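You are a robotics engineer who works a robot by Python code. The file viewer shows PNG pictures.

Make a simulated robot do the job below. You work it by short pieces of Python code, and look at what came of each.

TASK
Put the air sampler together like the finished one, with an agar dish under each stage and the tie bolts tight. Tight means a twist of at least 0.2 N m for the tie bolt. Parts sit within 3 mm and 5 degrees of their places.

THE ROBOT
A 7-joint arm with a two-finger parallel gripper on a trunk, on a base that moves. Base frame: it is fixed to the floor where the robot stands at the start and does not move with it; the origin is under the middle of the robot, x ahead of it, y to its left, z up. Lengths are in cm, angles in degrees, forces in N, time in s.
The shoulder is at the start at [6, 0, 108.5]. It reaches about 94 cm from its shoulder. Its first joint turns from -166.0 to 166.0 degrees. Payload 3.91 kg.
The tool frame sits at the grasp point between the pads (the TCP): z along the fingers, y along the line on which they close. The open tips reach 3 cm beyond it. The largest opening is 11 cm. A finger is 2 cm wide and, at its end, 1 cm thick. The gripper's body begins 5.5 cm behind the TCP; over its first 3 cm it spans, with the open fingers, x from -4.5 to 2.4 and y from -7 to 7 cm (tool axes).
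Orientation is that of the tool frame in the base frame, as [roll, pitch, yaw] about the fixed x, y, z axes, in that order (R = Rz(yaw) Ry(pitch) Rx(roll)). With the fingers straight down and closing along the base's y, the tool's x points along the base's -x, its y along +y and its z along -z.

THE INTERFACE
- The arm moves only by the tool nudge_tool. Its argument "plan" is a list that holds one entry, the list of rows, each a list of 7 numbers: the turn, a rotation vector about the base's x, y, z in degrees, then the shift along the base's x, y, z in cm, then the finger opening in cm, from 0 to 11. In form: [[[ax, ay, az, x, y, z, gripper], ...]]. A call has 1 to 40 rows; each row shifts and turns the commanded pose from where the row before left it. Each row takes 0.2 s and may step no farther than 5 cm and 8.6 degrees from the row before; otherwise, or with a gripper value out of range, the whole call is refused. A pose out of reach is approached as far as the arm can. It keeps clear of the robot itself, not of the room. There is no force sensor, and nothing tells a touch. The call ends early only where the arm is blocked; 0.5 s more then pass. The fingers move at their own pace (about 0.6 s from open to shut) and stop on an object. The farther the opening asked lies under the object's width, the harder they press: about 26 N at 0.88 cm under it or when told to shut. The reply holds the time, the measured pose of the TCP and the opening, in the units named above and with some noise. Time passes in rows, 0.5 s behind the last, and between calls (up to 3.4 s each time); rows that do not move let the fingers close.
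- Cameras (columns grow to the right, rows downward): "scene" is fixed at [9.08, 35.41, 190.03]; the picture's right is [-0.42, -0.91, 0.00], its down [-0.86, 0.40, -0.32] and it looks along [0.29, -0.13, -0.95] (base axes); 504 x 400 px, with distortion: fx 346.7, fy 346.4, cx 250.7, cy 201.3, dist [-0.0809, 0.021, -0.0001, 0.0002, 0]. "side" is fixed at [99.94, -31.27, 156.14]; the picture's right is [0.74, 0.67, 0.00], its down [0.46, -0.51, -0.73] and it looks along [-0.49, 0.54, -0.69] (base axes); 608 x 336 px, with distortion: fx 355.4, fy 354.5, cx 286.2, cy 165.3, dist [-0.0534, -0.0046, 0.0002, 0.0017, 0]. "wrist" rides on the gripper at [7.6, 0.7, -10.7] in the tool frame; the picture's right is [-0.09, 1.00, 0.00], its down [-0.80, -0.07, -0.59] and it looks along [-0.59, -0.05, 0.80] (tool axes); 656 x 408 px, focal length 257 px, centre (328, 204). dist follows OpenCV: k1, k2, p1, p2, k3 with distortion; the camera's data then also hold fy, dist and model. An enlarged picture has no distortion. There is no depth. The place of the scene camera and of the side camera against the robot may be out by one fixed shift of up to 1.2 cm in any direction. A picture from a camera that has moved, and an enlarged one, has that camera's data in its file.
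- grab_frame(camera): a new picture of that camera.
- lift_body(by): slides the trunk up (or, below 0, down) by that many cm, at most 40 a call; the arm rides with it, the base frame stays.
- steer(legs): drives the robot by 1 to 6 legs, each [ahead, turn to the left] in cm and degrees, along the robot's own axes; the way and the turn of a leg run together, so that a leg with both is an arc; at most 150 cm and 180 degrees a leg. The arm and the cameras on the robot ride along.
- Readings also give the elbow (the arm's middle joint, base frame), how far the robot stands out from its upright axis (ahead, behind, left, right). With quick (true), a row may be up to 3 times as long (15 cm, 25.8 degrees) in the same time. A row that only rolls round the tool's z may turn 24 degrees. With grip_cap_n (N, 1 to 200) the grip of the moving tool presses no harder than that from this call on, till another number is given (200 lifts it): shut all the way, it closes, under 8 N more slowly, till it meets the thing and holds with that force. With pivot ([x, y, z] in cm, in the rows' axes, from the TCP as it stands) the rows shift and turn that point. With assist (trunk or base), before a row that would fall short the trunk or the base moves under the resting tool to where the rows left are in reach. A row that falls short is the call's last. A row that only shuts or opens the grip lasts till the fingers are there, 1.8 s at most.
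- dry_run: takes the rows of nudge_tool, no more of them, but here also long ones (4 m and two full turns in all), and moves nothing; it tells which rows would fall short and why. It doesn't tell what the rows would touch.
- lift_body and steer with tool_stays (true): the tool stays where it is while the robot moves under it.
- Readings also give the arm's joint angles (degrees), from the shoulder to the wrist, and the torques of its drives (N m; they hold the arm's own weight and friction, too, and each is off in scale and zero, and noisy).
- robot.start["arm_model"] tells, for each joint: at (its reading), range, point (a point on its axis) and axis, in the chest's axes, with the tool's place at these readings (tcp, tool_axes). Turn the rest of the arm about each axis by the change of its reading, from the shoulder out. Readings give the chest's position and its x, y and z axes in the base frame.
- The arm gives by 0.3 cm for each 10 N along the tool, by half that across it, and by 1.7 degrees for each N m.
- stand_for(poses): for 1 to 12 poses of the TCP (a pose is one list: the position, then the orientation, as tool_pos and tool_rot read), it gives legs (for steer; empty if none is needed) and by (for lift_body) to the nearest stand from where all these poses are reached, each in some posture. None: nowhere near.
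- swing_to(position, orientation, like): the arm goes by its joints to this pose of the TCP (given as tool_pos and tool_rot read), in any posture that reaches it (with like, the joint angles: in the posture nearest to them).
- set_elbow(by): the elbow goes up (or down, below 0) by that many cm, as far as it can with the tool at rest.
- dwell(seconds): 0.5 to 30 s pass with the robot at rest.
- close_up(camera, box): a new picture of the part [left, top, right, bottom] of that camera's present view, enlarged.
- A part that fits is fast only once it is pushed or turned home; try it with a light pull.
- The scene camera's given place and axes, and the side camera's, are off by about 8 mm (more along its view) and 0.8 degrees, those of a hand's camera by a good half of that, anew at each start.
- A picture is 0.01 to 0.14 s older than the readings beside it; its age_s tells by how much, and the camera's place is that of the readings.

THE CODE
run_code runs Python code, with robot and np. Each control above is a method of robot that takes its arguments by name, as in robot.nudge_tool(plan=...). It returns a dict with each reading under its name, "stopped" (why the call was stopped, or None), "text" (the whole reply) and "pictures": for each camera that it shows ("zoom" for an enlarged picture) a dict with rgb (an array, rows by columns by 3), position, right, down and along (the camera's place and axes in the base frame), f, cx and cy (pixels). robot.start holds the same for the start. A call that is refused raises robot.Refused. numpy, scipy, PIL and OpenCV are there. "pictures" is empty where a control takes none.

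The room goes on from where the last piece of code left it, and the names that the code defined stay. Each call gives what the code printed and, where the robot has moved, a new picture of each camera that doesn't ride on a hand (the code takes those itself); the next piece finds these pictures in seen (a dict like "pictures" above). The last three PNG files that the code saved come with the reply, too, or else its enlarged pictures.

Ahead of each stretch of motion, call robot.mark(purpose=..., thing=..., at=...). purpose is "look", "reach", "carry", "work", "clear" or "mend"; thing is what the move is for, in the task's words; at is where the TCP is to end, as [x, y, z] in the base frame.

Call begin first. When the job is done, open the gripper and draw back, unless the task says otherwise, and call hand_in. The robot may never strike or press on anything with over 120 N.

Request:
begin()

```text
The code runs in /workdir/runs/start0.
time: 0.0
tool_pos: [46.05, -12.87, 110.76]
tool_rot: [179.9, 0.1, -179.9]
finger_gap: 11.01
joint angles: [-0.5, 9.8, -20.3, 110.5, 3.9, 60.4, -21.5]
joint torques: [0.17, -12.16, -1.38, -7.89, -0.11, 0.1, 0.03]
elbow: [16.06, -1.17, 145.27]
trunk travel left (down, up): [-53.0, 8.0]
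robot x, y, heading: [-0.23, 0.2, -0.2]
stands out: [51.5, 25.0, 26.5, 25.8]
chest position: [-0.04, -0.05, 108.55]
chest axes: [[1.0, 0.0, 0.0], [0.0, 1.0, 0.0], [0.0, 0.0, 1.0]]
at 0 s; pictures: scene, side
```

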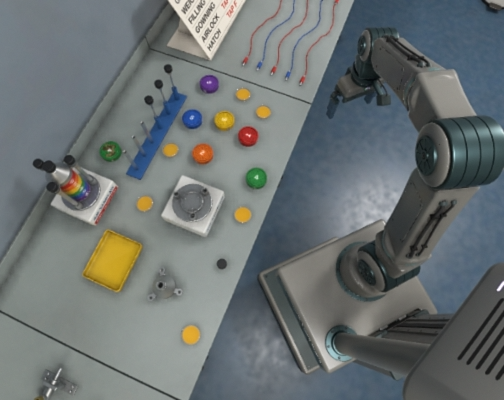

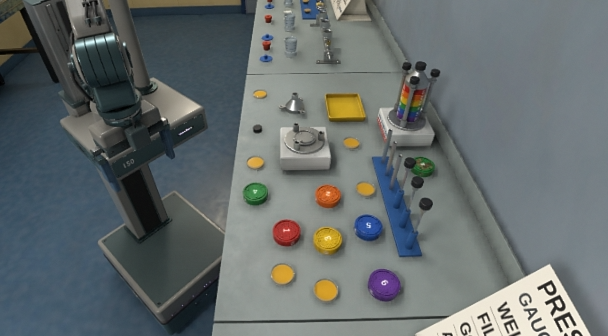

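```python
import json
from PIL import Image
s=robot.start
print(s.keys())
for k,v in s.items():
    if k not in('pictures',): print(k, v)
for c,p in s['pictures'].items():
    print(c,{k:v for k,v in p.items() if k!='rgb'})
r=robot.close_up(camera='side',box=[360,50,460,160])
print({k:v for k,v in r['pictures']['zoom'].items() if k!='rgb'}, r['pictures']['zoom']['rgb'].shape)
r=robot.close_up(camera='side',box=[240,80,380,180])
r=robot.close_up(camera='side',box=[340,130,460,270])
```

```text
dict_keys(['stopped', 'text', 'time', 'tool_pos', 'tool_rot', 'finger_gap', 'joint angles', 'joint torques', 'elbow', 'trunk travel left (down, up)', 'robot x, y, heading', 'stands out', 'chest position', 'chest axes', 'pictures', 'arm_model'])
stopped None
text time: 0.0
tool_pos: [46.05, -12.87, 110.76]
tool_rot: [179.9, 0.1, -179.9]
finger_gap: 11.01
joint angles: [-0.5, 9.8, -20.3, 110.5, 3.9, 60.4, -21.5]
joint torques: [0.17, -12.16, -1.38, -7.89, -0.11, 0.1, 0.03]
elbow: [16.06, -1.17, 145.27]
trunk travel left (down, up): [-53.0, 8.0]
robot x, y, heading: [-0.23, 0.2, -0.2]
stands out: [51.5, 25.0, 26.5, 25.8]
chest position: [-0.04, -0.05, 108.55]
chest axes: [[1.0, 0.0, 0.0], [0.0, 1.0, 0.0], [0.0, 0.0, 1.0]]
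time 0.0
tool_pos [46.05, -12.87, 110.76]
tool_rot [179.9, 0.1, -179.9]
finger_gap 11.01
joint angles [-0.5, 9.8, -20.3, 110.5, 3.9, 60.4, -21.5]
joint torques [0.17, -12.16, -1.38, -7.89, -0.11, 0.1, 0.03]
elbow [16.06, -1.17, 145.27]
trunk travel left (down, up) [-53.0, 8.0]
robot x, y, heading [-0.23, 0.2, -0.2]
stands out [51.5, 25.0, 26.5, 25.8]
chest position [-0.04, -0.05, 108.55]
chest axes [[1.0, 0.0, 0.0], [0.0, 1.0, 0.0], [0.0, 0.0, 1.0]]
arm_model {'at': [-0.46, 9.82, -20.34, 110.47, 3.91, 60.37, -21.54], 'range': [[-164.0, 164.0], [-84.0, 118.0], [-147.0, 147.0], [2.0, 147.0], [-164.0, 164.0], [-115.0, 115.0], [-172.0, 172.0]], 'point': [[6.0, 0.0, -15.99], [6.0, 0.0, 0.01], [7.94, 0.01, 11.24], [15.98, -1.24, 36.85], [26.86, -5.26, 34.59], [46.11, -12.86, 22.82], [46.11, -12.86, 15.82]], 'axis': [[0.0, 0.0, -1.0], [-0.008, 1.0, 0.0], [0.1705, 0.0013, 0.9854], [0.335, 0.9404, -0.0592], [0.8086, -0.3192, -0.4943], [0.3672, 0.9302, 0.0], [0.0001, 0.0, -1.0]], 'slides': [False, False, False, False, False, False, False], 'tcp': [46.11, -12.86, 2.32], 'tool_axes': [[-1.0, 0.0, -0.0001], [0.0, 1.0, 0.0], [0.0001, 0.0, -1.0]]}
scene {'position': array([  9.08,  35.41, 190.03]), 'right': array([-0.4199, -0.9076,  0.    ]), 'down': array([-0.8609,  0.3983, -0.3166]), 'along': array([ 0.2873, -0.1329, -0.9486]), 'f': 346.7, 'cx': 250.7, 'cy': 201.3, 'fy': 346.4, 'dist': array([-0.0809,  0.021 , -0.0001,  0.0002,  0.    ]), 'model': 'radial', 'age_s': 0.039}
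wrist {'position': array([ 38.56, -12.28, 121.7 ]), 'right': array([0.0869, 0.9962, 0.0011]), 'down': array([ 0.8004, -0.0704,  0.5953]), 'along': array([ 0.5932, -0.0509, -0.8035]), 'f': 257.0, 'cx': 328.0, 'cy': 204.0, 'age_s': 0.024}
side {'position': array([ 99.94, -31.27, 156.14]), 'right': array([0.7432, 0.669 , 0.    ]), 'down': array([ 0.4605, -0.5116, -0.7254]), 'along': array([-0.4853,  0.5391, -0.6883]), 'f': 355.4, 'cx': 286.2, 'cy': 165.3, 'fy': 354.5, 'dist': array([-0.0534, -0.0046,  0.0002,  0.0017,  0.    ]), 'model': 'radial', 'age_s': 0.029}
{'position': array([ 99.94, -31.27, 156.14]), 'right': array([0.7432, 0.669 , 0.    ]), 'down': array([ 0.4605, -0.5116, -0.7254]), 'along': array([-0.4853,  0.5391, -0.6883]), 'f': 1052.2, 'cx': -67.1, 'cy': 348.4, 'age_s': 0.029} (333, 608, 3)
at 0 s; pictures: 002_zoom.png, 003_zoom.png, 004_zoom.png
```

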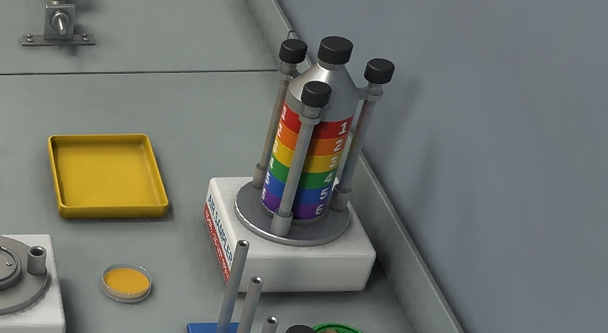

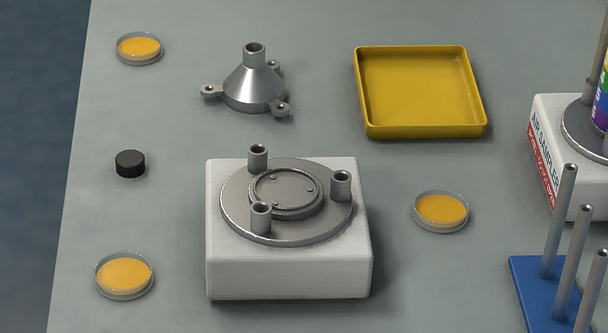

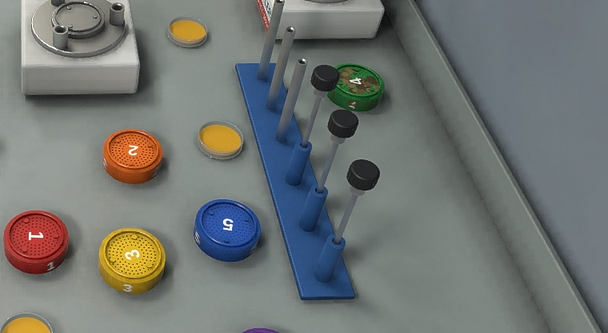

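```python
import cv2, os
Z={}
def cu(cam,box,name=None):
    r=robot.close_up(camera=cam,box=box)
    p=r['pictures']['zoom']
    if name: Z[name]=p
    return p
cu('side',[385,55,450,135],'fin_side')
cu('scene',[25,150,125,230],'fin_scene')
cu('scene',[155,170,235,240],'base_scene')
```

```text
at 0 s; pictures: 005_zoom.png, 006_zoom.png, 007_zoom.png
```

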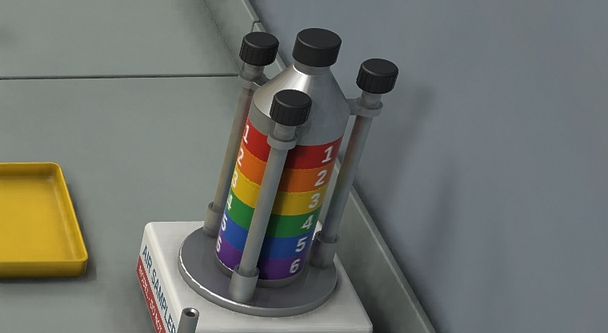

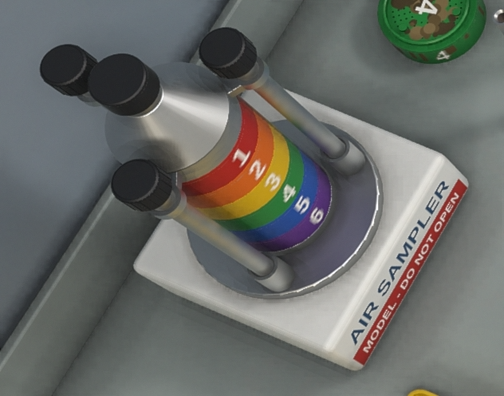

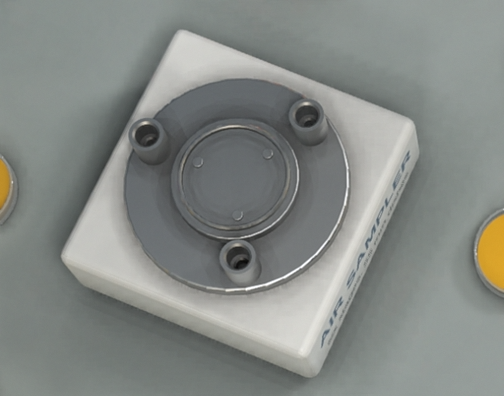

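```python
cu('scene',[90,55,200,185],'rack_scene')
cu('scene',[160,65,280,195],'stages_scene')
cu('scene',[130,240,240,350],'cone_scene')
```

```text
at 0 s; pictures: 008_zoom.png, 009_zoom.png, 010_zoom.png
```

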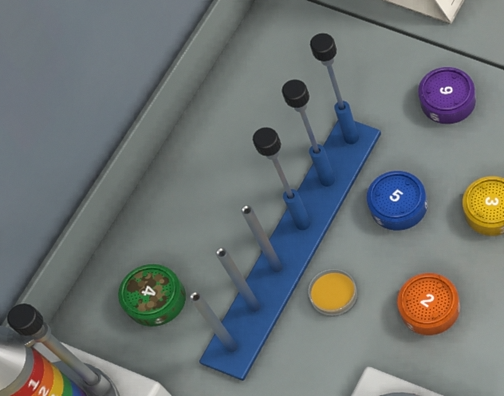

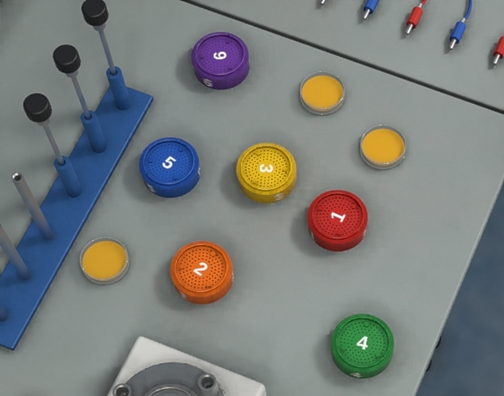

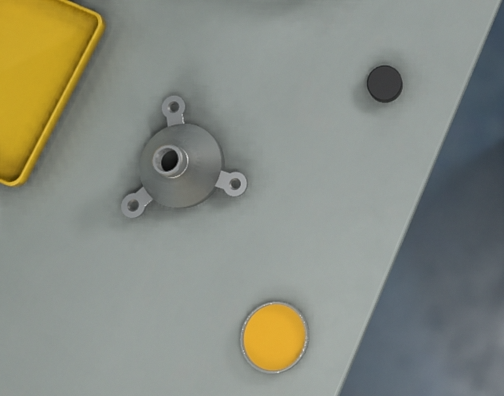

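```python
cu('side',[235,150,345,215],'a_side')
cu('side',[260,205,410,310],'b_side')
cu('side',[400,145,450,185],'green_side')
```

```text
at 0 s; pictures: 011_zoom.png, 012_zoom.png, 013_zoom.png
```

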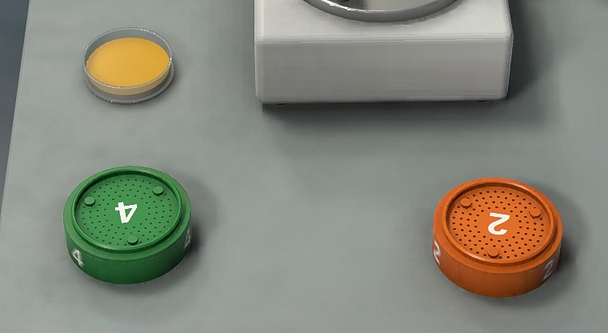

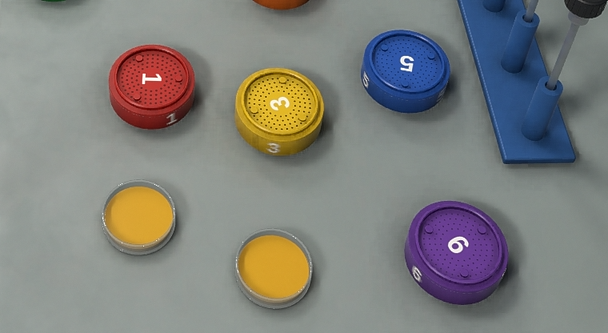

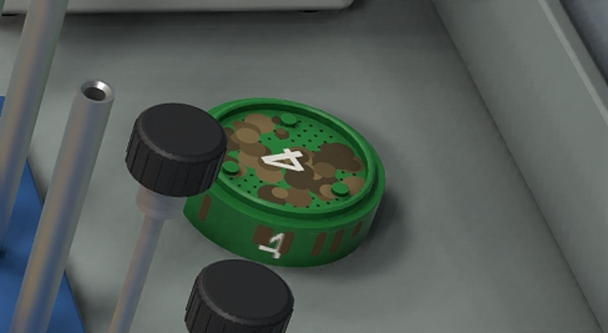

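```python
from scipy.spatial.transform import Rotation as Rot
from scipy.optimize import least_squares
np.set_printoptions(precision=2,suppress=True,linewidth=150)
def ray(p,u,v):
    f=p['f']; fy=p.get('fy',f)
    x=(u-p['cx'])/f; y=(v-p['cy'])/fy
    if 'dist' in p and p['dist'] is not None:
        K=np.array([[f,0,p['cx']],[0,fy,p['cy']],[0,0,1.]])
        x,y=cv2.undistortPoints(np.array([[[u,v]]],float),K,np.array(p['dist'],float))[0,0]
    d=np.array(p['right'])*x+np.array(p['down'])*y+np.array(p['along'])
    return np.array(p['position'],float),d/np.linalg.norm(d)
def proj(p,X):
    X=np.atleast_2d(X)-np.array(p['position'])
    x=X@np.array(p['right']);y=X@np.array(p['down']);z=X@np.array(p['along'])
    x=x/z;y=y/z
    if 'dist' in p and p['dist'] is not None:
        k1,k2,p1,p2,k3=p['dist']; r2=x*x+y*y
        g=1+k1*r2+k2*r2*r2+k3*r2**3
        x,y=x*g+2*p1*x*y+p2*(r2+2*x*x), y*g+p1*(r2+2*y*y)+2*p2*x*y
    return np.c_[x*p['f']+p['cx'],y*p.get('fy',p['f'])+p['cy']]
def tri(obs):
    A=np.zeros((3,3));b=np.zeros(3);R=[]
    for p,u,v in obs:
        o,d=ray(p,u,v);M=np.eye(3)-np.outer(d,d);A+=M;b+=M@o;R.append((o,M))
    X=np.linalg.solve(A,b)
    return X,[round(float(np.linalg.norm(M@(X-o))),2) for o,M in R]
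def onz(p,u,v,z):
    o,d=ray(p,u,v);return o+d*(z-o[2])/d[2]
Z['base_side']=cu('side',[240,80,380,180])
Z['rack_side']=cu('side',[340,130,460,270])
pts={
'st1':[('stages_scene',338,216),('b_side',152,79)],
'st2':[('stages_scene',201,268),('a_side',498,224)],
'st3':[('stages_scene',266,168),('b_side',280,103)],
'st4':[('stages_scene',363,342),('a_side',127,212)],
'st5':[('stages_scene',168,163),('b_side',407,64)],
'st6':[('stages_scene',220,55),('b_side',458,244)],
'dA':[('stages_scene',322,92),('b_side',274,264)],
'dB':[('stages_scene',383,146),('b_side',139,213)],
'dC':[('stages_scene',104,260),('rack_side',220,139)],
'dF':[('cone_scene',274,337),('base_side',139,46)],
'cap':[('cone_scene',385,83),('base_side',130,158)],
'conetop':[('cone_scene',168,159),('base_side',254,47)],
'ear1':[('cone_scene',174,106),('base_side',283,106)],
'ear2':[('cone_scene',234,184),('base_side',211,89)],
'ear3':[('cone_scene',133,204),('base_side',274,64)],
's1':[('base_scene',307,114),('base_side',260,207)],
's2':[('base_scene',145,134),('base_side',341,176)],
's3':[('base_scene',238,257),('base_side',257,149)],
'bc':[('base_scene',235,178),('base_side',286,190)],
'p1':[('rack_scene',195,297),('base_side',571,166)],
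'p2':[('rack_scene',221,252),('rack_side',291,29)],
'p3':[('rack_scene',246,209),('rack_side',303,62)],
'b1':[('rack_scene',266,139),('rack_side',324,74)],
'b2':[('rack_scene',295,91),('rack_side',344,119)],
'b3':[('rack_scene',323,44),('rack_side',364,171)],
'fcap':[('fin_scene',121,80),('fin_side',318,40)],
'fb1':[('fin_scene',225,49),('fin_side',291,101)],
'fb2':[('fin_scene',66,67),('fin_side',377,69)],
'fb3':[('fin_scene',138,183),('fin_side',259,42)],
}
P0={}
for k,o in pts.items():
    X,e=tri([(Z[n],u,v) for n,u,v in o]);P0[k]=X;print(k,X,e)
```

```text
st1 [64.13  9.97 81.53] [0.88, 0.88]
st2 [64.43 27.21 81.63] [0.97, 0.97]
st3 [73.47 15.14 81.66] [0.93, 0.93]
st4 [48.44 14.08 81.42] [0.86, 0.86]
st5 [78.97 25.53 81.55] [1.0, 1.0]
st6 [90.55 13.99 81.72] [0.94, 0.94]
dA [81.21  4.3  80.51] [0.91, 0.91]
dB [71.13  0.7  80.48] [0.88, 0.88]
dC [70.73 37.06 80.35] [1.03, 1.03]
dF [10.99 53.39 79.79] [0.93, 0.93]
cap [26.69 36.33 80.57] [0.86, 0.86]
conetop [27.56 55.3  85.8 ] [0.95, 0.95]
ear1 [32.67 54.31 80.77] [0.85, 0.85]
ear2 [24.13 51.87 80.37] [0.92, 0.92]
ear3 [26.22 60.48 80.52] [0.91, 0.91]
s1 [48.46 32.01 88.74] [0.98, 0.98]
s2 [51.06 40.57 88.71] [1.03, 1.03]
s3 [42.45 38.55 88.56] [0.98, 0.98]
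bc [47.31 37.09 87.03] [0.95, 0.95]
p1 [68.56 50.07 93.6 ] [1.01, 1.01]
p2 [72.43 45.91 93.66] [0.99, 0.99]
p3 [76.33 41.8  93.53] [1.01, 1.01]
b1 [80.49 36.8  97.7 ] [1.02, 1.02]
b2 [85.04 32.03 97.69] [0.9, 0.9]
b3 [89.56 27.14 97.64] [0.92, 0.92]
fcap [ 65.54  68.35 106.47] [1.06, 1.06]
fb1 [ 66.64  63.42 104.01] [1.08, 1.08]
fb2 [ 69.2   71.9  104.11] [1.12, 1.12]
fb3 [ 60.64  70.   103.97] [1.1, 1.1]
at 0 s; pictures: 014_zoom.png, 015_zoom.png
```

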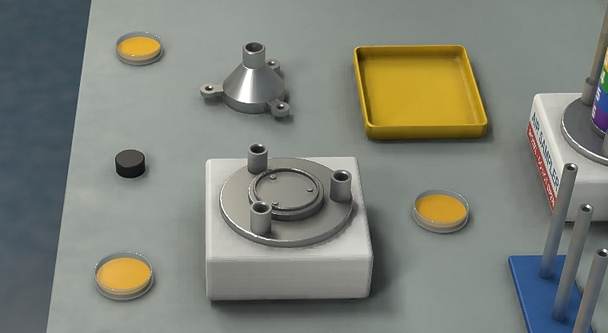

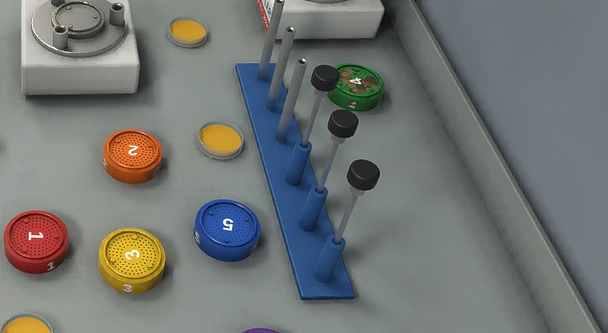

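```python
r=robot.grab_frame(camera='wrist')
print(r['text'])
W0=r['pictures']['wrist']
def save(p,name,scale=1):
    im=Image.fromarray(np.asarray(p['rgb'] if isinstance(p,dict) else p).astype(np.uint8))
    if scale!=1: im=im.resize((int(im.width*scale),int(im.height*scale)),Image.LANCZOS)
    im.save(name)
save(W0,'w0.png',2)
save(robot.start['pictures']['scene'],'sc0.png',2.5)
save(robot.start['pictures']['side'],'sd0.png',2.2)
```

```text
taken
at 0 s; pictures: w0.png, sc0.png, sd0.png
```

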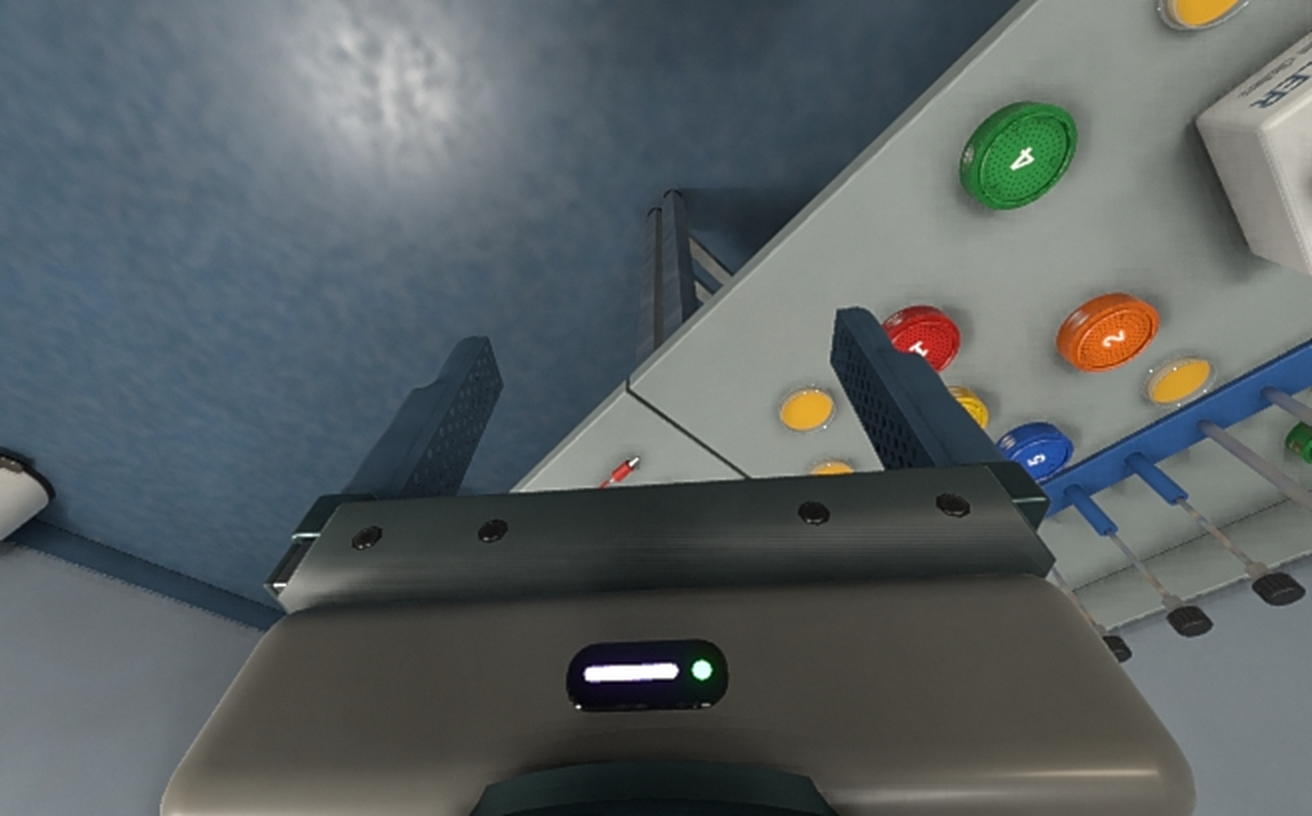

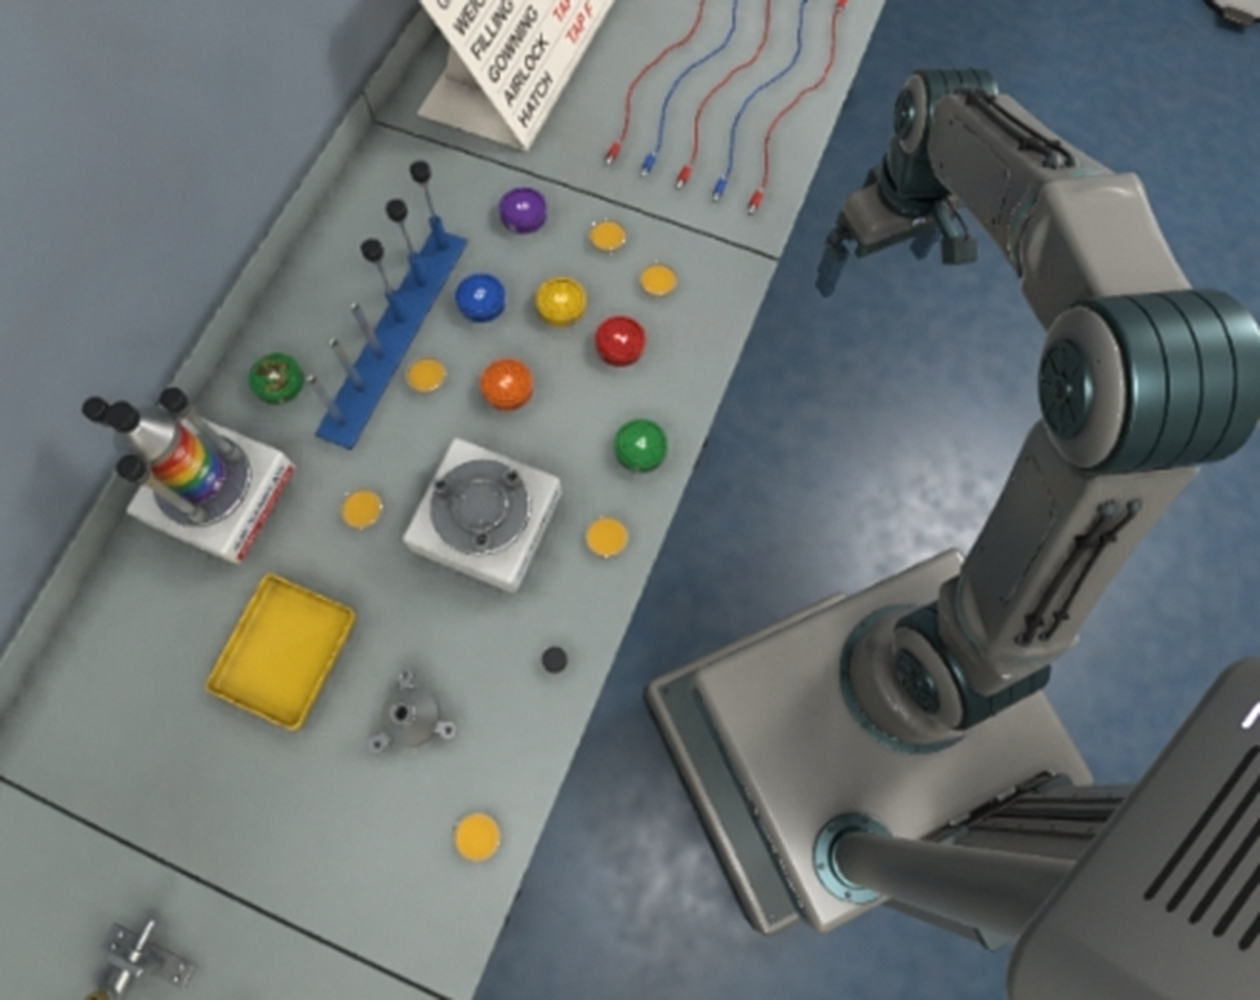

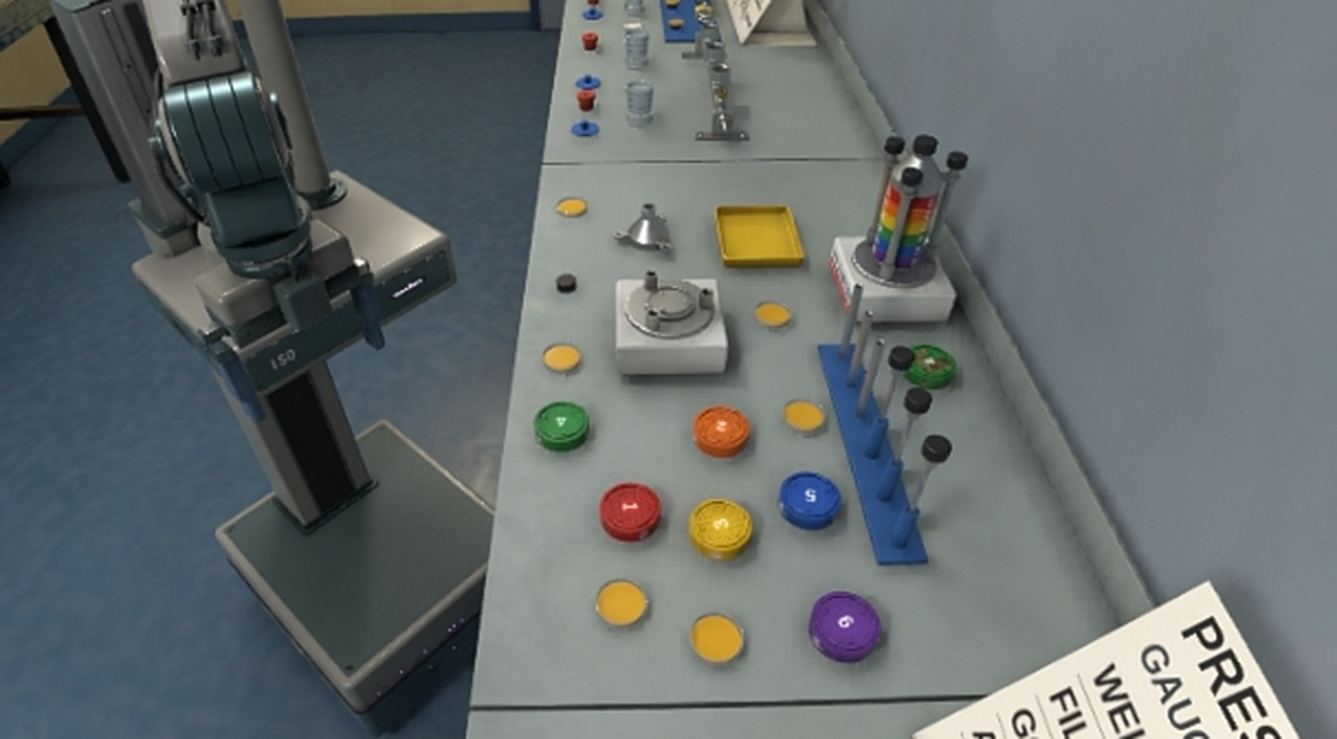

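```python
for i in range(4):
    r=robot.grab_frame(camera='wrist');p=r['pictures']['wrist']
    print(list(r.keys()) if i==0 else '',p['position'],p['along'])
S0=robot.start['pictures']['scene'];D0=robot.start['pictures']['side']
# bench edge
for u,v in [(778,259),(472,997),(660,540)]:
    print('edge scene',onz(S0,u/2.5,v/2.5,79.3))
for u,v in [(471,709),(543,163)]:
    print('edge side',onz(D0,u/2.2,v/2.2,79.3))
for u,v in [(628,390),(1035,0)]:
    print('edge wrist',onz(W0,u/2,v/2,79.3))
print('chest corner FL',tri([(S0,700/2.5,678/2.5),(D0,450/2.2,237/2.2)]))
print('chest corner BL',tri([(S0,820/2.5,925/2.5),(D0,340/2.2,172/2.2)]))
print('chest corner FR',tri([(S0,958/2.5,552/2.5),(D0,243/2.2,355/2.2)]))
print('base corner FL',tri([(S0,647/2.5,690/2.5),(D0,505/2.2,520/2.2)]))
poses=[[90.5,14,83.5,180,0,-138],[89.6,27.1,99,180,0,-138],[89.6,27.1,112,180,0,-138],[68.5,50,95,180,0,-138],[11,53.4,83,180,0,-138],[47.3,37,90,180,0,-138],[47.3,37,122,180,0,-138],[81,4.3,83,180,0,-138]]
print(robot.stand_for(poses=poses))
cu('side',[50,60,240,336]);cu('wrist',[300,60,400,200])
```

```text
['stopped', 'text', 'taken', 'pictures'] [ 38.56 -12.28 121.7 ] [ 0.59 -0.05 -0.8 ]
 [ 38.56 -12.28 121.7 ] [ 0.59 -0.05 -0.8 ]
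 [ 38.56 -12.28 121.7 ] [ 0.59 -0.05 -0.8 ]
 [ 38.56 -12.28 121.7 ] [ 0.59 -0.05 -0.8 ]
edge scene [ 68.19 -16.95  79.3 ]
edge scene [-4.63 61.52 79.3 ]
edge scene [36.09 18.05 79.3 ]
edge side [ 67.22 -18.27  79.3 ]
edge side [-5.51 60.31 79.3 ]
edge wrist [ 67.38 -17.56  79.3 ]
edge wrist [39.29 12.31 79.3 ]
chest corner FL (array([16.45, 22.5 , 90.99]), [0.34, 0.34])
chest corner BL (array([-12.44,  22.34,  90.97]), [0.48, 0.48])
chest corner FR (array([ 16.98, -11.52,  91.06]), [0.29, 0.29])
base corner FL (array([22.15, 22.12, 26.74]), [2.84, 2.84])
{'stopped': None, 'text': 'legs: [[30.0, 0.0], [0.0, 30.0]]\nby: 0.0', 'legs': [[30.0, 0.0], [0.0, 30.0]], 'by': 0.0, 'pictures': {}}
at 0 s; pictures: scene, side, 022_zoom.png, 023_zoom.png
```

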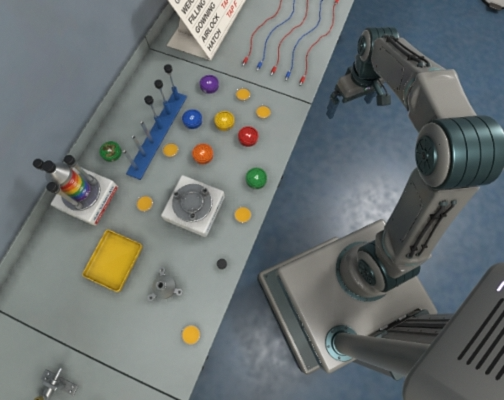

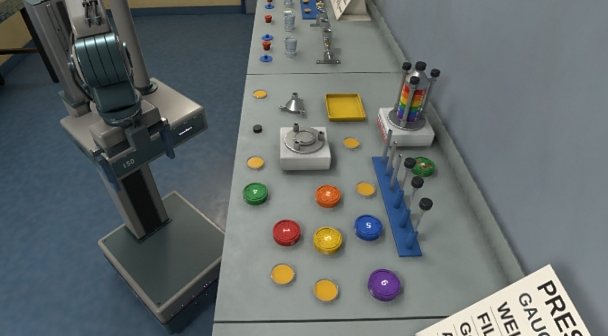

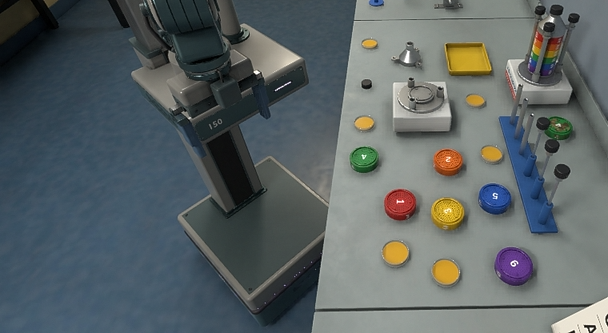

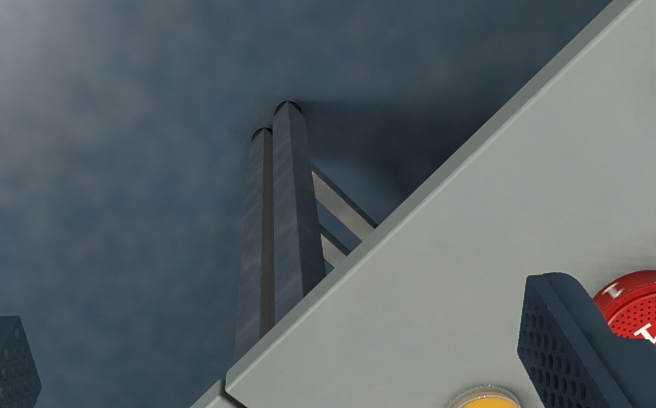

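```python
AM=robot.start['arm_model']
AT=np.array(AM['at']);JP=np.array(AM['point']);JA=np.array(AM['axis']);JA=JA/np.linalg.norm(JA,axis=1)[:,None]
RNG=np.array(AM['range']);TCP0=np.array(AM['tcp']);TA0=np.array(AM['tool_axes']).T
def fk(q,full=False):
    R=np.eye(3);t=np.zeros(3);pts=[]
    for i in range(7):
        pts.append(R@JP[i]+t)
        Ri=Rot.from_rotvec(JA[i]*np.radians(q[i]-AT[i])).as_matrix()
        t=t+R@(JP[i]-Ri@JP[i]);R=R@Ri
    if full: return R@TCP0+t,R@TA0,np.array(pts)
    return R@TCP0+t,R@TA0
def Rdown(yaw):  # yaw: 0 = camera on the -x side, fingers close along y
    return Rot.from_euler('xyz',[180,0,180+yaw],degrees=True).as_matrix()
def ik(p,R,q0,w=0.01):
    def f(q):
        pp,RR=fk(q)
        return np.r_[pp-p,Rot.from_matrix(RR@R.T).as_rotvec()*30,w*(q-q0)*0.1]
    s=least_squares(f,np.clip(q0,RNG[:,0]+.1,RNG[:,1]-.1),bounds=(RNG[:,0],RNG[:,1]))
    return s.x,np.linalg.norm(s.fun[:6])
o,d=ray(D0,456/2.2,280/2.2)
for z in (80,82,84): print(onz(D0,456/2.2,280/2.2,z))
P0['dD']=tri([(S0,145,203.5),(D0,351,143)])[0];P0['dE']=tri([(S0,243,215),(D0,255.5,162.5)])[0]
print(P0['dD'],P0['dE'])
tg={k:P0[k]+[0,0,2] for k in ['st1','st2','st3','st4','st5','st6','dA','dB','dC','dD','dE','dF','cap','conetop','p1','p3','b1','b3']}
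tg['b3hi']=P0['b3']+[0,0,16];tg['b1hi']=P0['b1']+[0,0,16];tg['p1hi']=P0['p1']+[0,0,14];tg['bc']=P0['bc']+[0,0,3];tg['bchi']=P0['bc']+[0,0,35]
def ev(x,y,h,cz,verbose=False):
    Rb=Rot.from_euler('z',h,degrees=True).as_matrix()
    out={}
    for k,X in tg.items():
        p=Rb.T@(X-[x,y,cz])
        q0=np.array([-np.degrees(np.arctan2(p[1],p[0]-6)),30,0,90,0,60,0.])
        q,e=ik(p,Rb.T@Rdown(42.6),q0)
        out[k]=(q,e)
        if verbose: print(k,q.round(0),round(e,2))
    return out
ev(23.1,-5.9,42.6,114.5,True)
```

```text
[12.5  24.26 80.  ]
[14.8 22.8 82. ]
[17.09 21.34 84.  ]
[55.67 51.76 80.28] [38.63 23.63 79.94]
st1 [ 27.  46.   2. 126. -13.   8. -13.] 0.0
st2 [  5.  50.   1. 110.  -2.  20.  -3.] 0.0
st3 [ 26.  52.   5. 106. -10.  23. -14.] 0.0
st4 [  5.  44.  -1. 147.  -2. -11.  -3.] 0.0
st5 [ 17.  60.   3.  84.  -5.  36. -11.] 0.0
st6 [ 31.  68.   6.  64.  -7.  48. -25.] 0.0
dA [ 42.  58.   8.  94. -14.  29. -25.] 0.0
dB [ 45.  50.   6. 116. -19.  15. -22.] 0.0
dC [ 1. 61.  0. 84. -0. 35. -0.] 0.0
dD [-22.  64.  -4.  78.   6.  39.  16.] 0.0
dE [-21.  47.   3. 143.  10. -11.  13.] 0.0
dF [-73.  62. -14.  85.  21.  35.  49.] 0.0
cap [-52.  48.  -4. 126.  25.   7.  25.] 0.0
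conetop [-55.  54. -11.  89.  15.  38.  37.] 0.0
p1 [-10.  58.  -2.  63.   2.  58.   8.] 0.0
p3 [ 1. 57.  0. 66. -0. 57. -1.] 0.0
b1 [ 7. 54.  1. 64. -1. 61. -6.] 0.0
b3 [ 19.  60.   3.  53.  -3.  67. -16.] 0.0
b3hi [ 18.  55.   3.  40.  -2.  85. -17.] 0.0
b1hi [ 7. 47.  1. 54. -1. 79. -6.] 0.0
p1hi [-10.  51.  -2.  58.   1.  71.   8.] 0.0
bc [-25.  39.  -5. 119.   8.  22.  13.] 0.0
bchi [-22.   9.  -2. 102.   0.  69.  20.] 0.0
at 0 s; pictures: none, as the robot has not moved
```

```python
_=ev(21.0,-5.8,42.6,115.5,True)
Z['w0a']=cu('wrist',[460,30,570,120]);Z['w0b']=cu('wrist',[490,130,656,260]);Z['w0c']=cu('wrist',[370,140,490,250])
```

```text
st1 [ 28.  48.   3. 122. -13.  10. -13.] 0.0
st2 [  7.  53.   1. 106.  -3.  21.  -4.] 0.0
st3 [ 27.  55.   5. 101. -10.  25. -15.] 0.0
st4 [  7.  46.  -1. 143.  -3. -10.  -4.] 0.0
st5 [ 18.  63.   3.  79.  -5.  38. -12.] 0.0
st6 [ 31.  73.   5.  56.  -6.  51. -26.] 0.0
dA [ 42.  61.   8.  89. -13.  32. -27.] 0.0
dB [ 45.  53.   7. 111. -19.  17. -23.] 0.0
dC [ 2. 64.  0. 80. -1. 36. -2.] 0.0
dD [-20.  66.  -4.  74.   5.  40.  14.] 0.0
dE [-18.  49.   2. 141.   8. -10.  11.] 0.0
dF [-71.  63. -13.  86.  22.  33.  47.] 0.0
cap [-48.  49.  -3. 126.  23.   6.  23.] 0.0
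conetop [-52.  55. -10.  89.  14.  37.  35.] 0.0
p1 [-8. 62. -1. 58.  1. 60.  7.] 0.0
p3 [ 2. 61.  0. 60. -0. 59. -2.] 0.0
b1 [ 8. 58.  1. 59. -1. 63. -7.] 0.0
b3 [ 19.  65.   3.  44.  -3.  71. -17.] 0.0
b3hi [ 19.  62.   2.  27.  -2.  91. -18.] 0.0
b1hi [ 8. 51.  1. 48. -1. 81. -7.] 0.0
p1hi [-8. 54. -1. 54.  1. 73.  7.] 0.0
bc [-21.  41.  -4. 117.   7.  22.  11.] 0.0
bchi [-20.  11.  -2. 101.   0.  68.  18.] 0.0
at 0 s; pictures: 025_zoom.png, 026_zoom.png, 027_zoom.png
```

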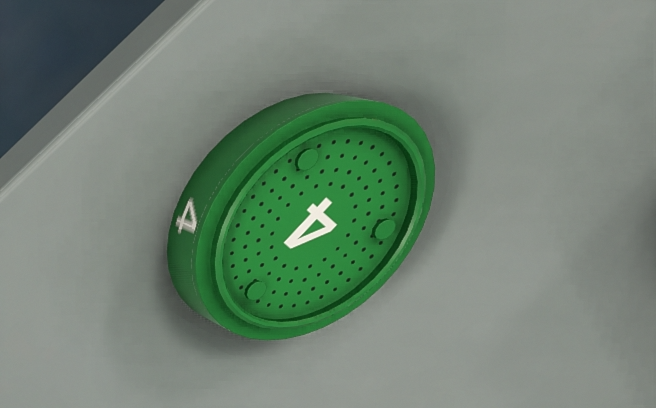

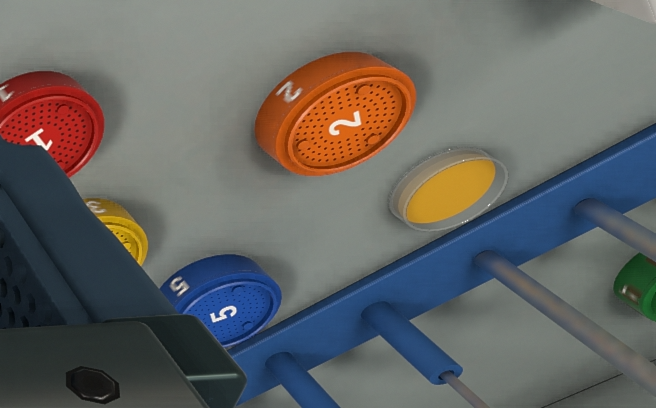

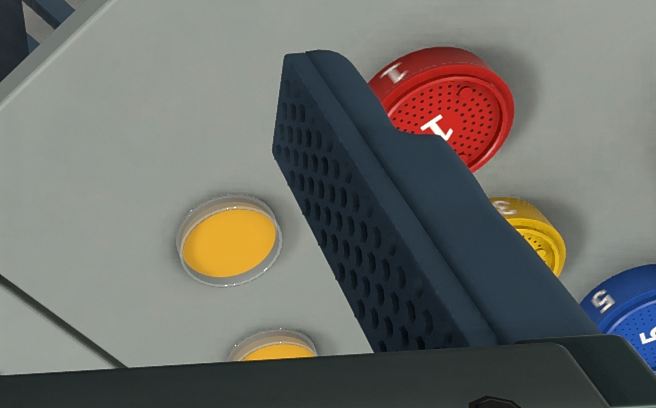

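```python
INIT={}
for k,X in P0.items():
    for cam,p,(w,h) in (('scene',S0,(84,66)),('side',D0,(101,56))):
        u,v=proj(p,X)[0]
        W,H=p['rgb'].shape[1],p['rgb'].shape[0]
        l=int(np.clip(u-w/2,0,W-w));t=int(np.clip(v-h/2,0,H-h))
        INIT[k,cam]=cu(cam,[l,t,l+w,t+h])
def show(r): print(r['text'])
robot.mark(purpose='reach',thing='air sampler parts on the bench',at=[64,16,115.8])
r=robot.lift_body(by=5);print(r['stopped'],r['tool_pos'])
r=robot.steer(legs=[[0,-14.5],[22.2,0],[0,57]]);show(r)
W1=robot.grab_frame(camera='wrist')['pictures']['wrist'];save(W1,'w1.png',2)
```

```text
None [46.19, -12.83, 115.76]
time: 6.4
tool_pos: [63.97, 16.09, 115.83]
tool_rot: [-180.0, 0.0, -137.5]
finger_gap: 11.01
joint angles: [-0.7, 9.8, -20.7, 110.5, 3.9, 60.4, -21.6]
joint torques: [0.67, -12.71, -1.4, -7.83, -0.02, 0.08, -0.03]
elbow: [33.83, 4.25, 150.39]
trunk travel left (down, up): [-58.0, 3.0]
robot x, y, heading: [21.48, -5.6, 42.5]
stands out: [51.5, 25.0, 26.5, 25.8]
chest position: [21.42, -5.63, 113.47]
chest axes: [[0.737, 0.6759, 0.0], [-0.6759, 0.737, 0.0], [0.0, 0.0, 1.0]]
at 6 s; pictures: scene, side, w1.png
```

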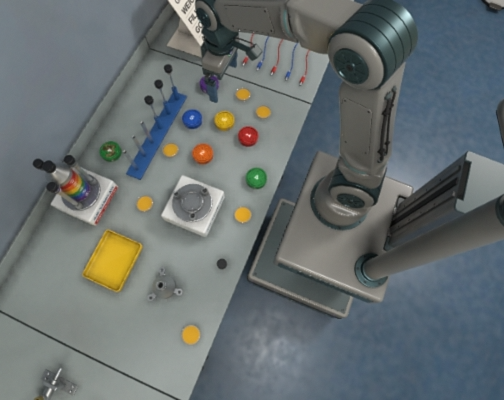

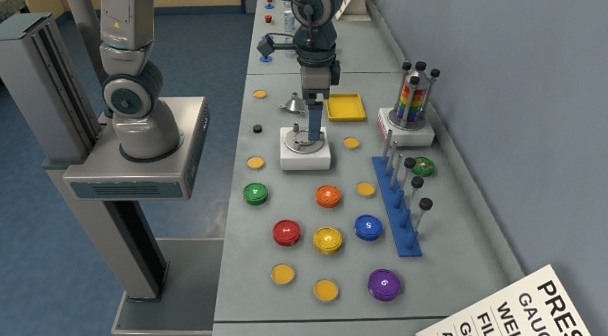

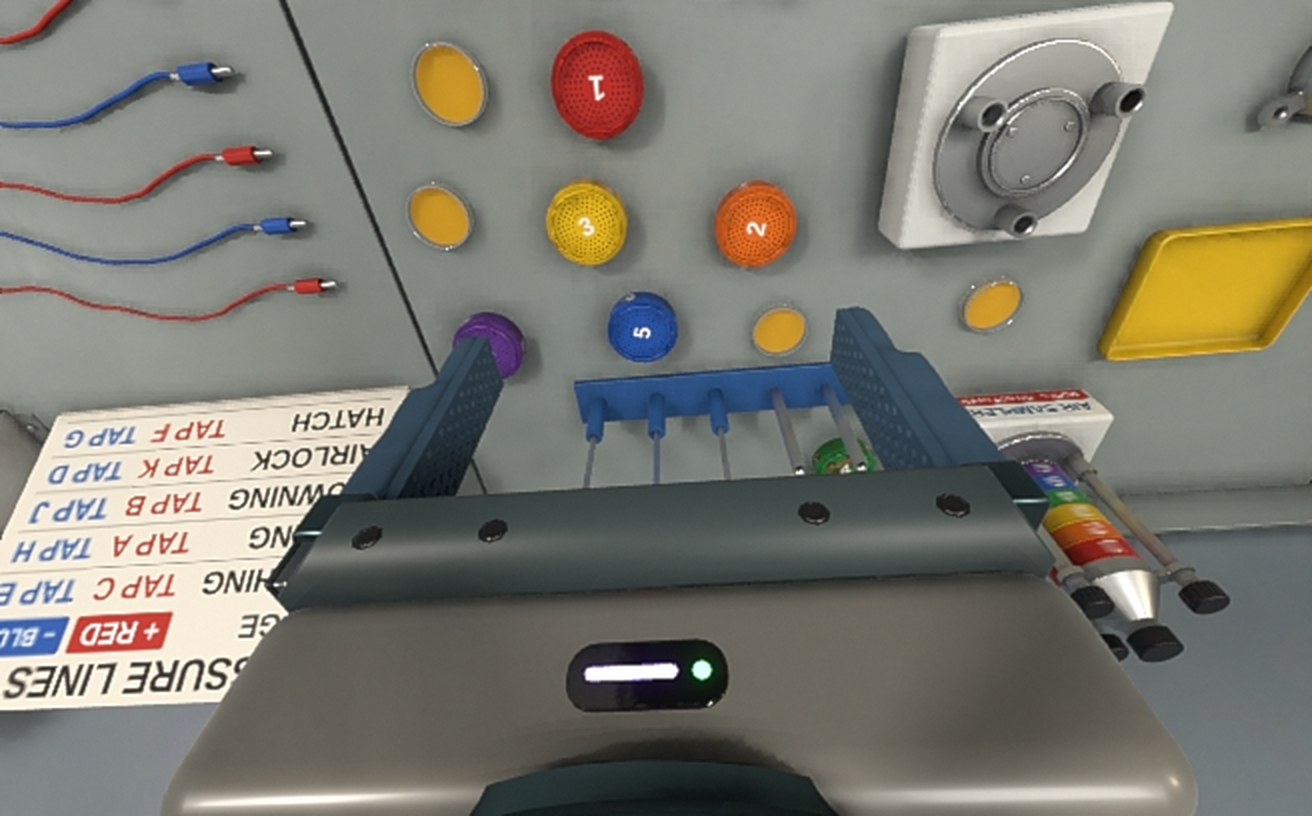

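```python
STATE=r
Z['w1base']=cu('wrist',[455,10,585,130])
Z['w1a']=cu('wrist',[195,5,335,140])
Z['w1b']=cu('wrist',[295,80,415,190])
```

```text
at 6 s; pictures: 094_zoom.png, 095_zoom.png, 096_zoom.png
```

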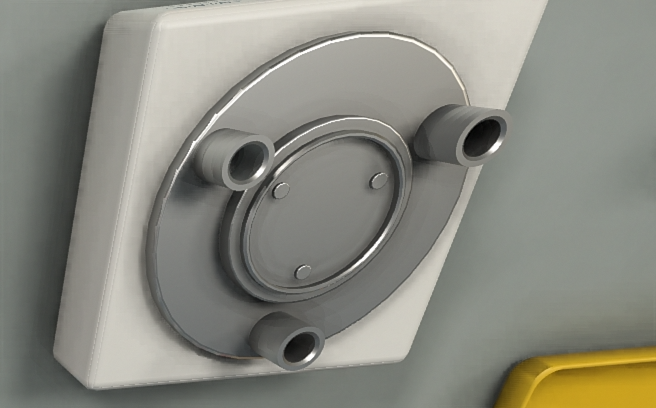

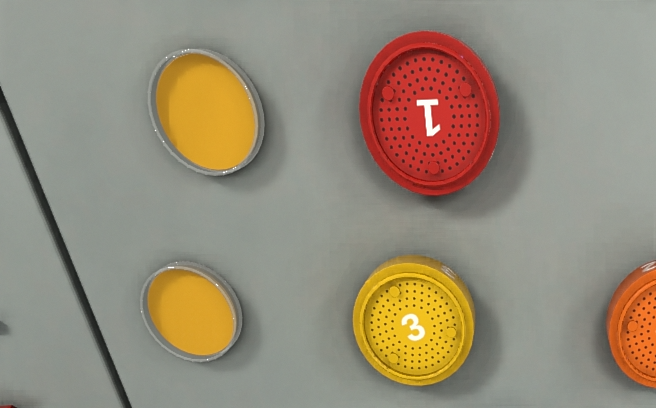

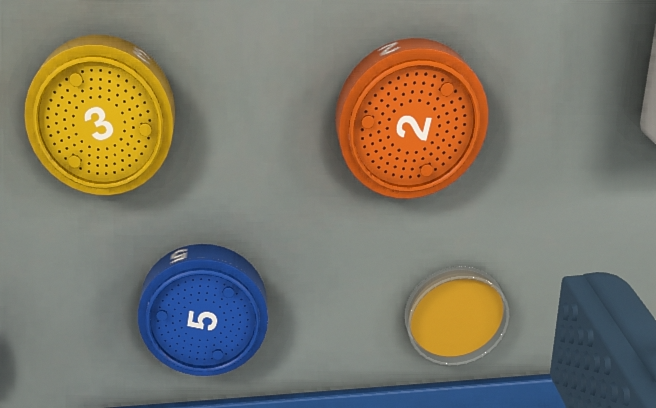

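```python
def rect(p,C,half,res=0.025,yaw=0):
    n=int(2*half/res)
    g=(np.arange(n)-(n-1)/2)*res
    a,b=np.meshgrid(g,-g)   # a: right=+x', b: up=+y'
    c,s=np.cos(np.radians(yaw)),np.sin(np.radians(yaw))
    X=np.c_[C[0]+c*a.ravel()-s*b.ravel(),C[1]+s*a.ravel()+c*b.ravel(),np.full(n*n,C[2])]
    uv=proj(p,X).astype(np.float32).reshape(n,n,2)
    im=cv2.remap(np.asarray(p['rgb']).astype(np.uint8),uv[...,0],uv[...,1],cv2.INTER_CUBIC)
    return im,X.reshape(n,n,3)
def zoom_at(cam,base,X,w=None):
    W,H=base['rgb'].shape[1],base['rgb'].shape[0]
    w=w or W/6;h=w*H/W
    u,v=proj(base,X)[0]
    l=int(np.clip(u-w/2,0,W-w));t=int(np.clip(v-h/2,0,H-h))
    return cu(cam,[l,t,int(l+w),int(t+h)])
from scipy import ndimage as ndi
def blob(p,C,kind):
    C=np.array(C,float)
    for it in range(3):
        im,X=rect(p,C,4.0)
        f=im.astype(float);mn=f.min(2);mx=f.max(2)
        rr=np.linalg.norm(X[...,:2]-C[:2],axis=2)
        if kind=='agar':
            sat=(f[...,0]-f[...,2])/(f[...,0]+1)
            s0=np.median(sat[rr<1.2]); m=sat>s0*0.78
        else:
            b=mn;lo=np.median(b[rr<2.0]);hi=np.percentile(b[rr<2.0],98.5);m=(b>(lo+hi)/2)&(rr<1.9)
        lab,n=ndi.label(m)
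        if n==0:return None
        sz=ndi.sum(m&(rr<1.8),lab,range(1,n+1));m=lab==(np.argmax(sz)+1)
        if kind=='agar': m=ndi.binary_fill_holes(m)
        C=X[m].mean(0)
    return proj(p,C)[0],m.sum()*0.025**2,im,m
OBS=[] # (cam, view, pic, name, u, v, sigma)
for k in ['st1','st2','st3','st5','dA','dB','dC','dD']:
    Z['w1',k]=zoom_at('wrist',W1,P0[k])
tiles=[]
def addblob(cam,view,p,k,C=None):
    res=blob(p,P0[k] if C is None else C,'agar' if k[0]=='d' else 'digit')
    uv,a,im,m=res
    OBS.append((cam,view,p,k,uv[0],uv[1],1.0))
    t=im.copy();t[m^ndi.binary_erosion(m)]=[255,0,255]
    tiles.append(cv2.resize(t,(160,160)));print(cam,view,k,round(a,2),end=' | ')
for k in ['st1','st2','st3','st4','st5','st6','dA','dB','dC','dD','dE','dF']:
    for cam in('scene','side'): addblob(cam,cam,INIT[k,cam],k)
for k in ['st1','st2','st3','st5','dA','dB','dC','dD']: addblob('wrist','w1',Z['w1',k],k)
addblob('wrist','w0',Z['w0a'],'st4')
for k in['st2','st5','dC']:addblob('wrist','w0',Z['w0b'],k)
addblob('wrist','w0',Z['w0c'],'dB')
def mosaic(tiles,n,name):
    t=list(tiles)
    while len(t)%n:t.append(np.zeros_like(t[0]))
    save(np.vstack([np.hstack(t[i:i+n]) for i in range(0,len(t),n)]),name)
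mosaic(tiles,8,'m.png')
```

```text
scene scene st1 0.81 | side side st1 0.75 | scene scene st2 0.98 | side side st2 0.9 | scene scene st3 0.97 | side side st3 0.89 | scene scene st4 0.97 | side side st4 0.91 | scene scene st5 1.04 | side side st5 0.97 | scene scene st6 1.04 | side side st6 0.99 | scene scene dA 18.17 | side side dA 19.07 | scene scene dB 18.37 | side side dB 18.78 | scene scene dC 19.14 | side side dC 17.31 | scene scene dD 19.74 | side side dD 16.17 | scene scene dE 20.12 | side side dE 16.59 | scene scene dF 21.08 | side side dF 14.66 | wrist w1 st1 0.72 | wrist w1 st2 0.87 | wrist w1 st3 0.86 | wrist w1 st5 0.95 | wrist w1 dA 17.96 | wrist w1 dB 18.52 | wrist w1 dC 18.01 | wrist w1 dD 17.31 | wrist w0 st4 0.9 | wrist w0 st2 0.92 | wrist w0 st5 1.04 | wrist w0 dC 15.35 | wrist w0 dB 16.98 |
at 6 s; pictures: m.png
```

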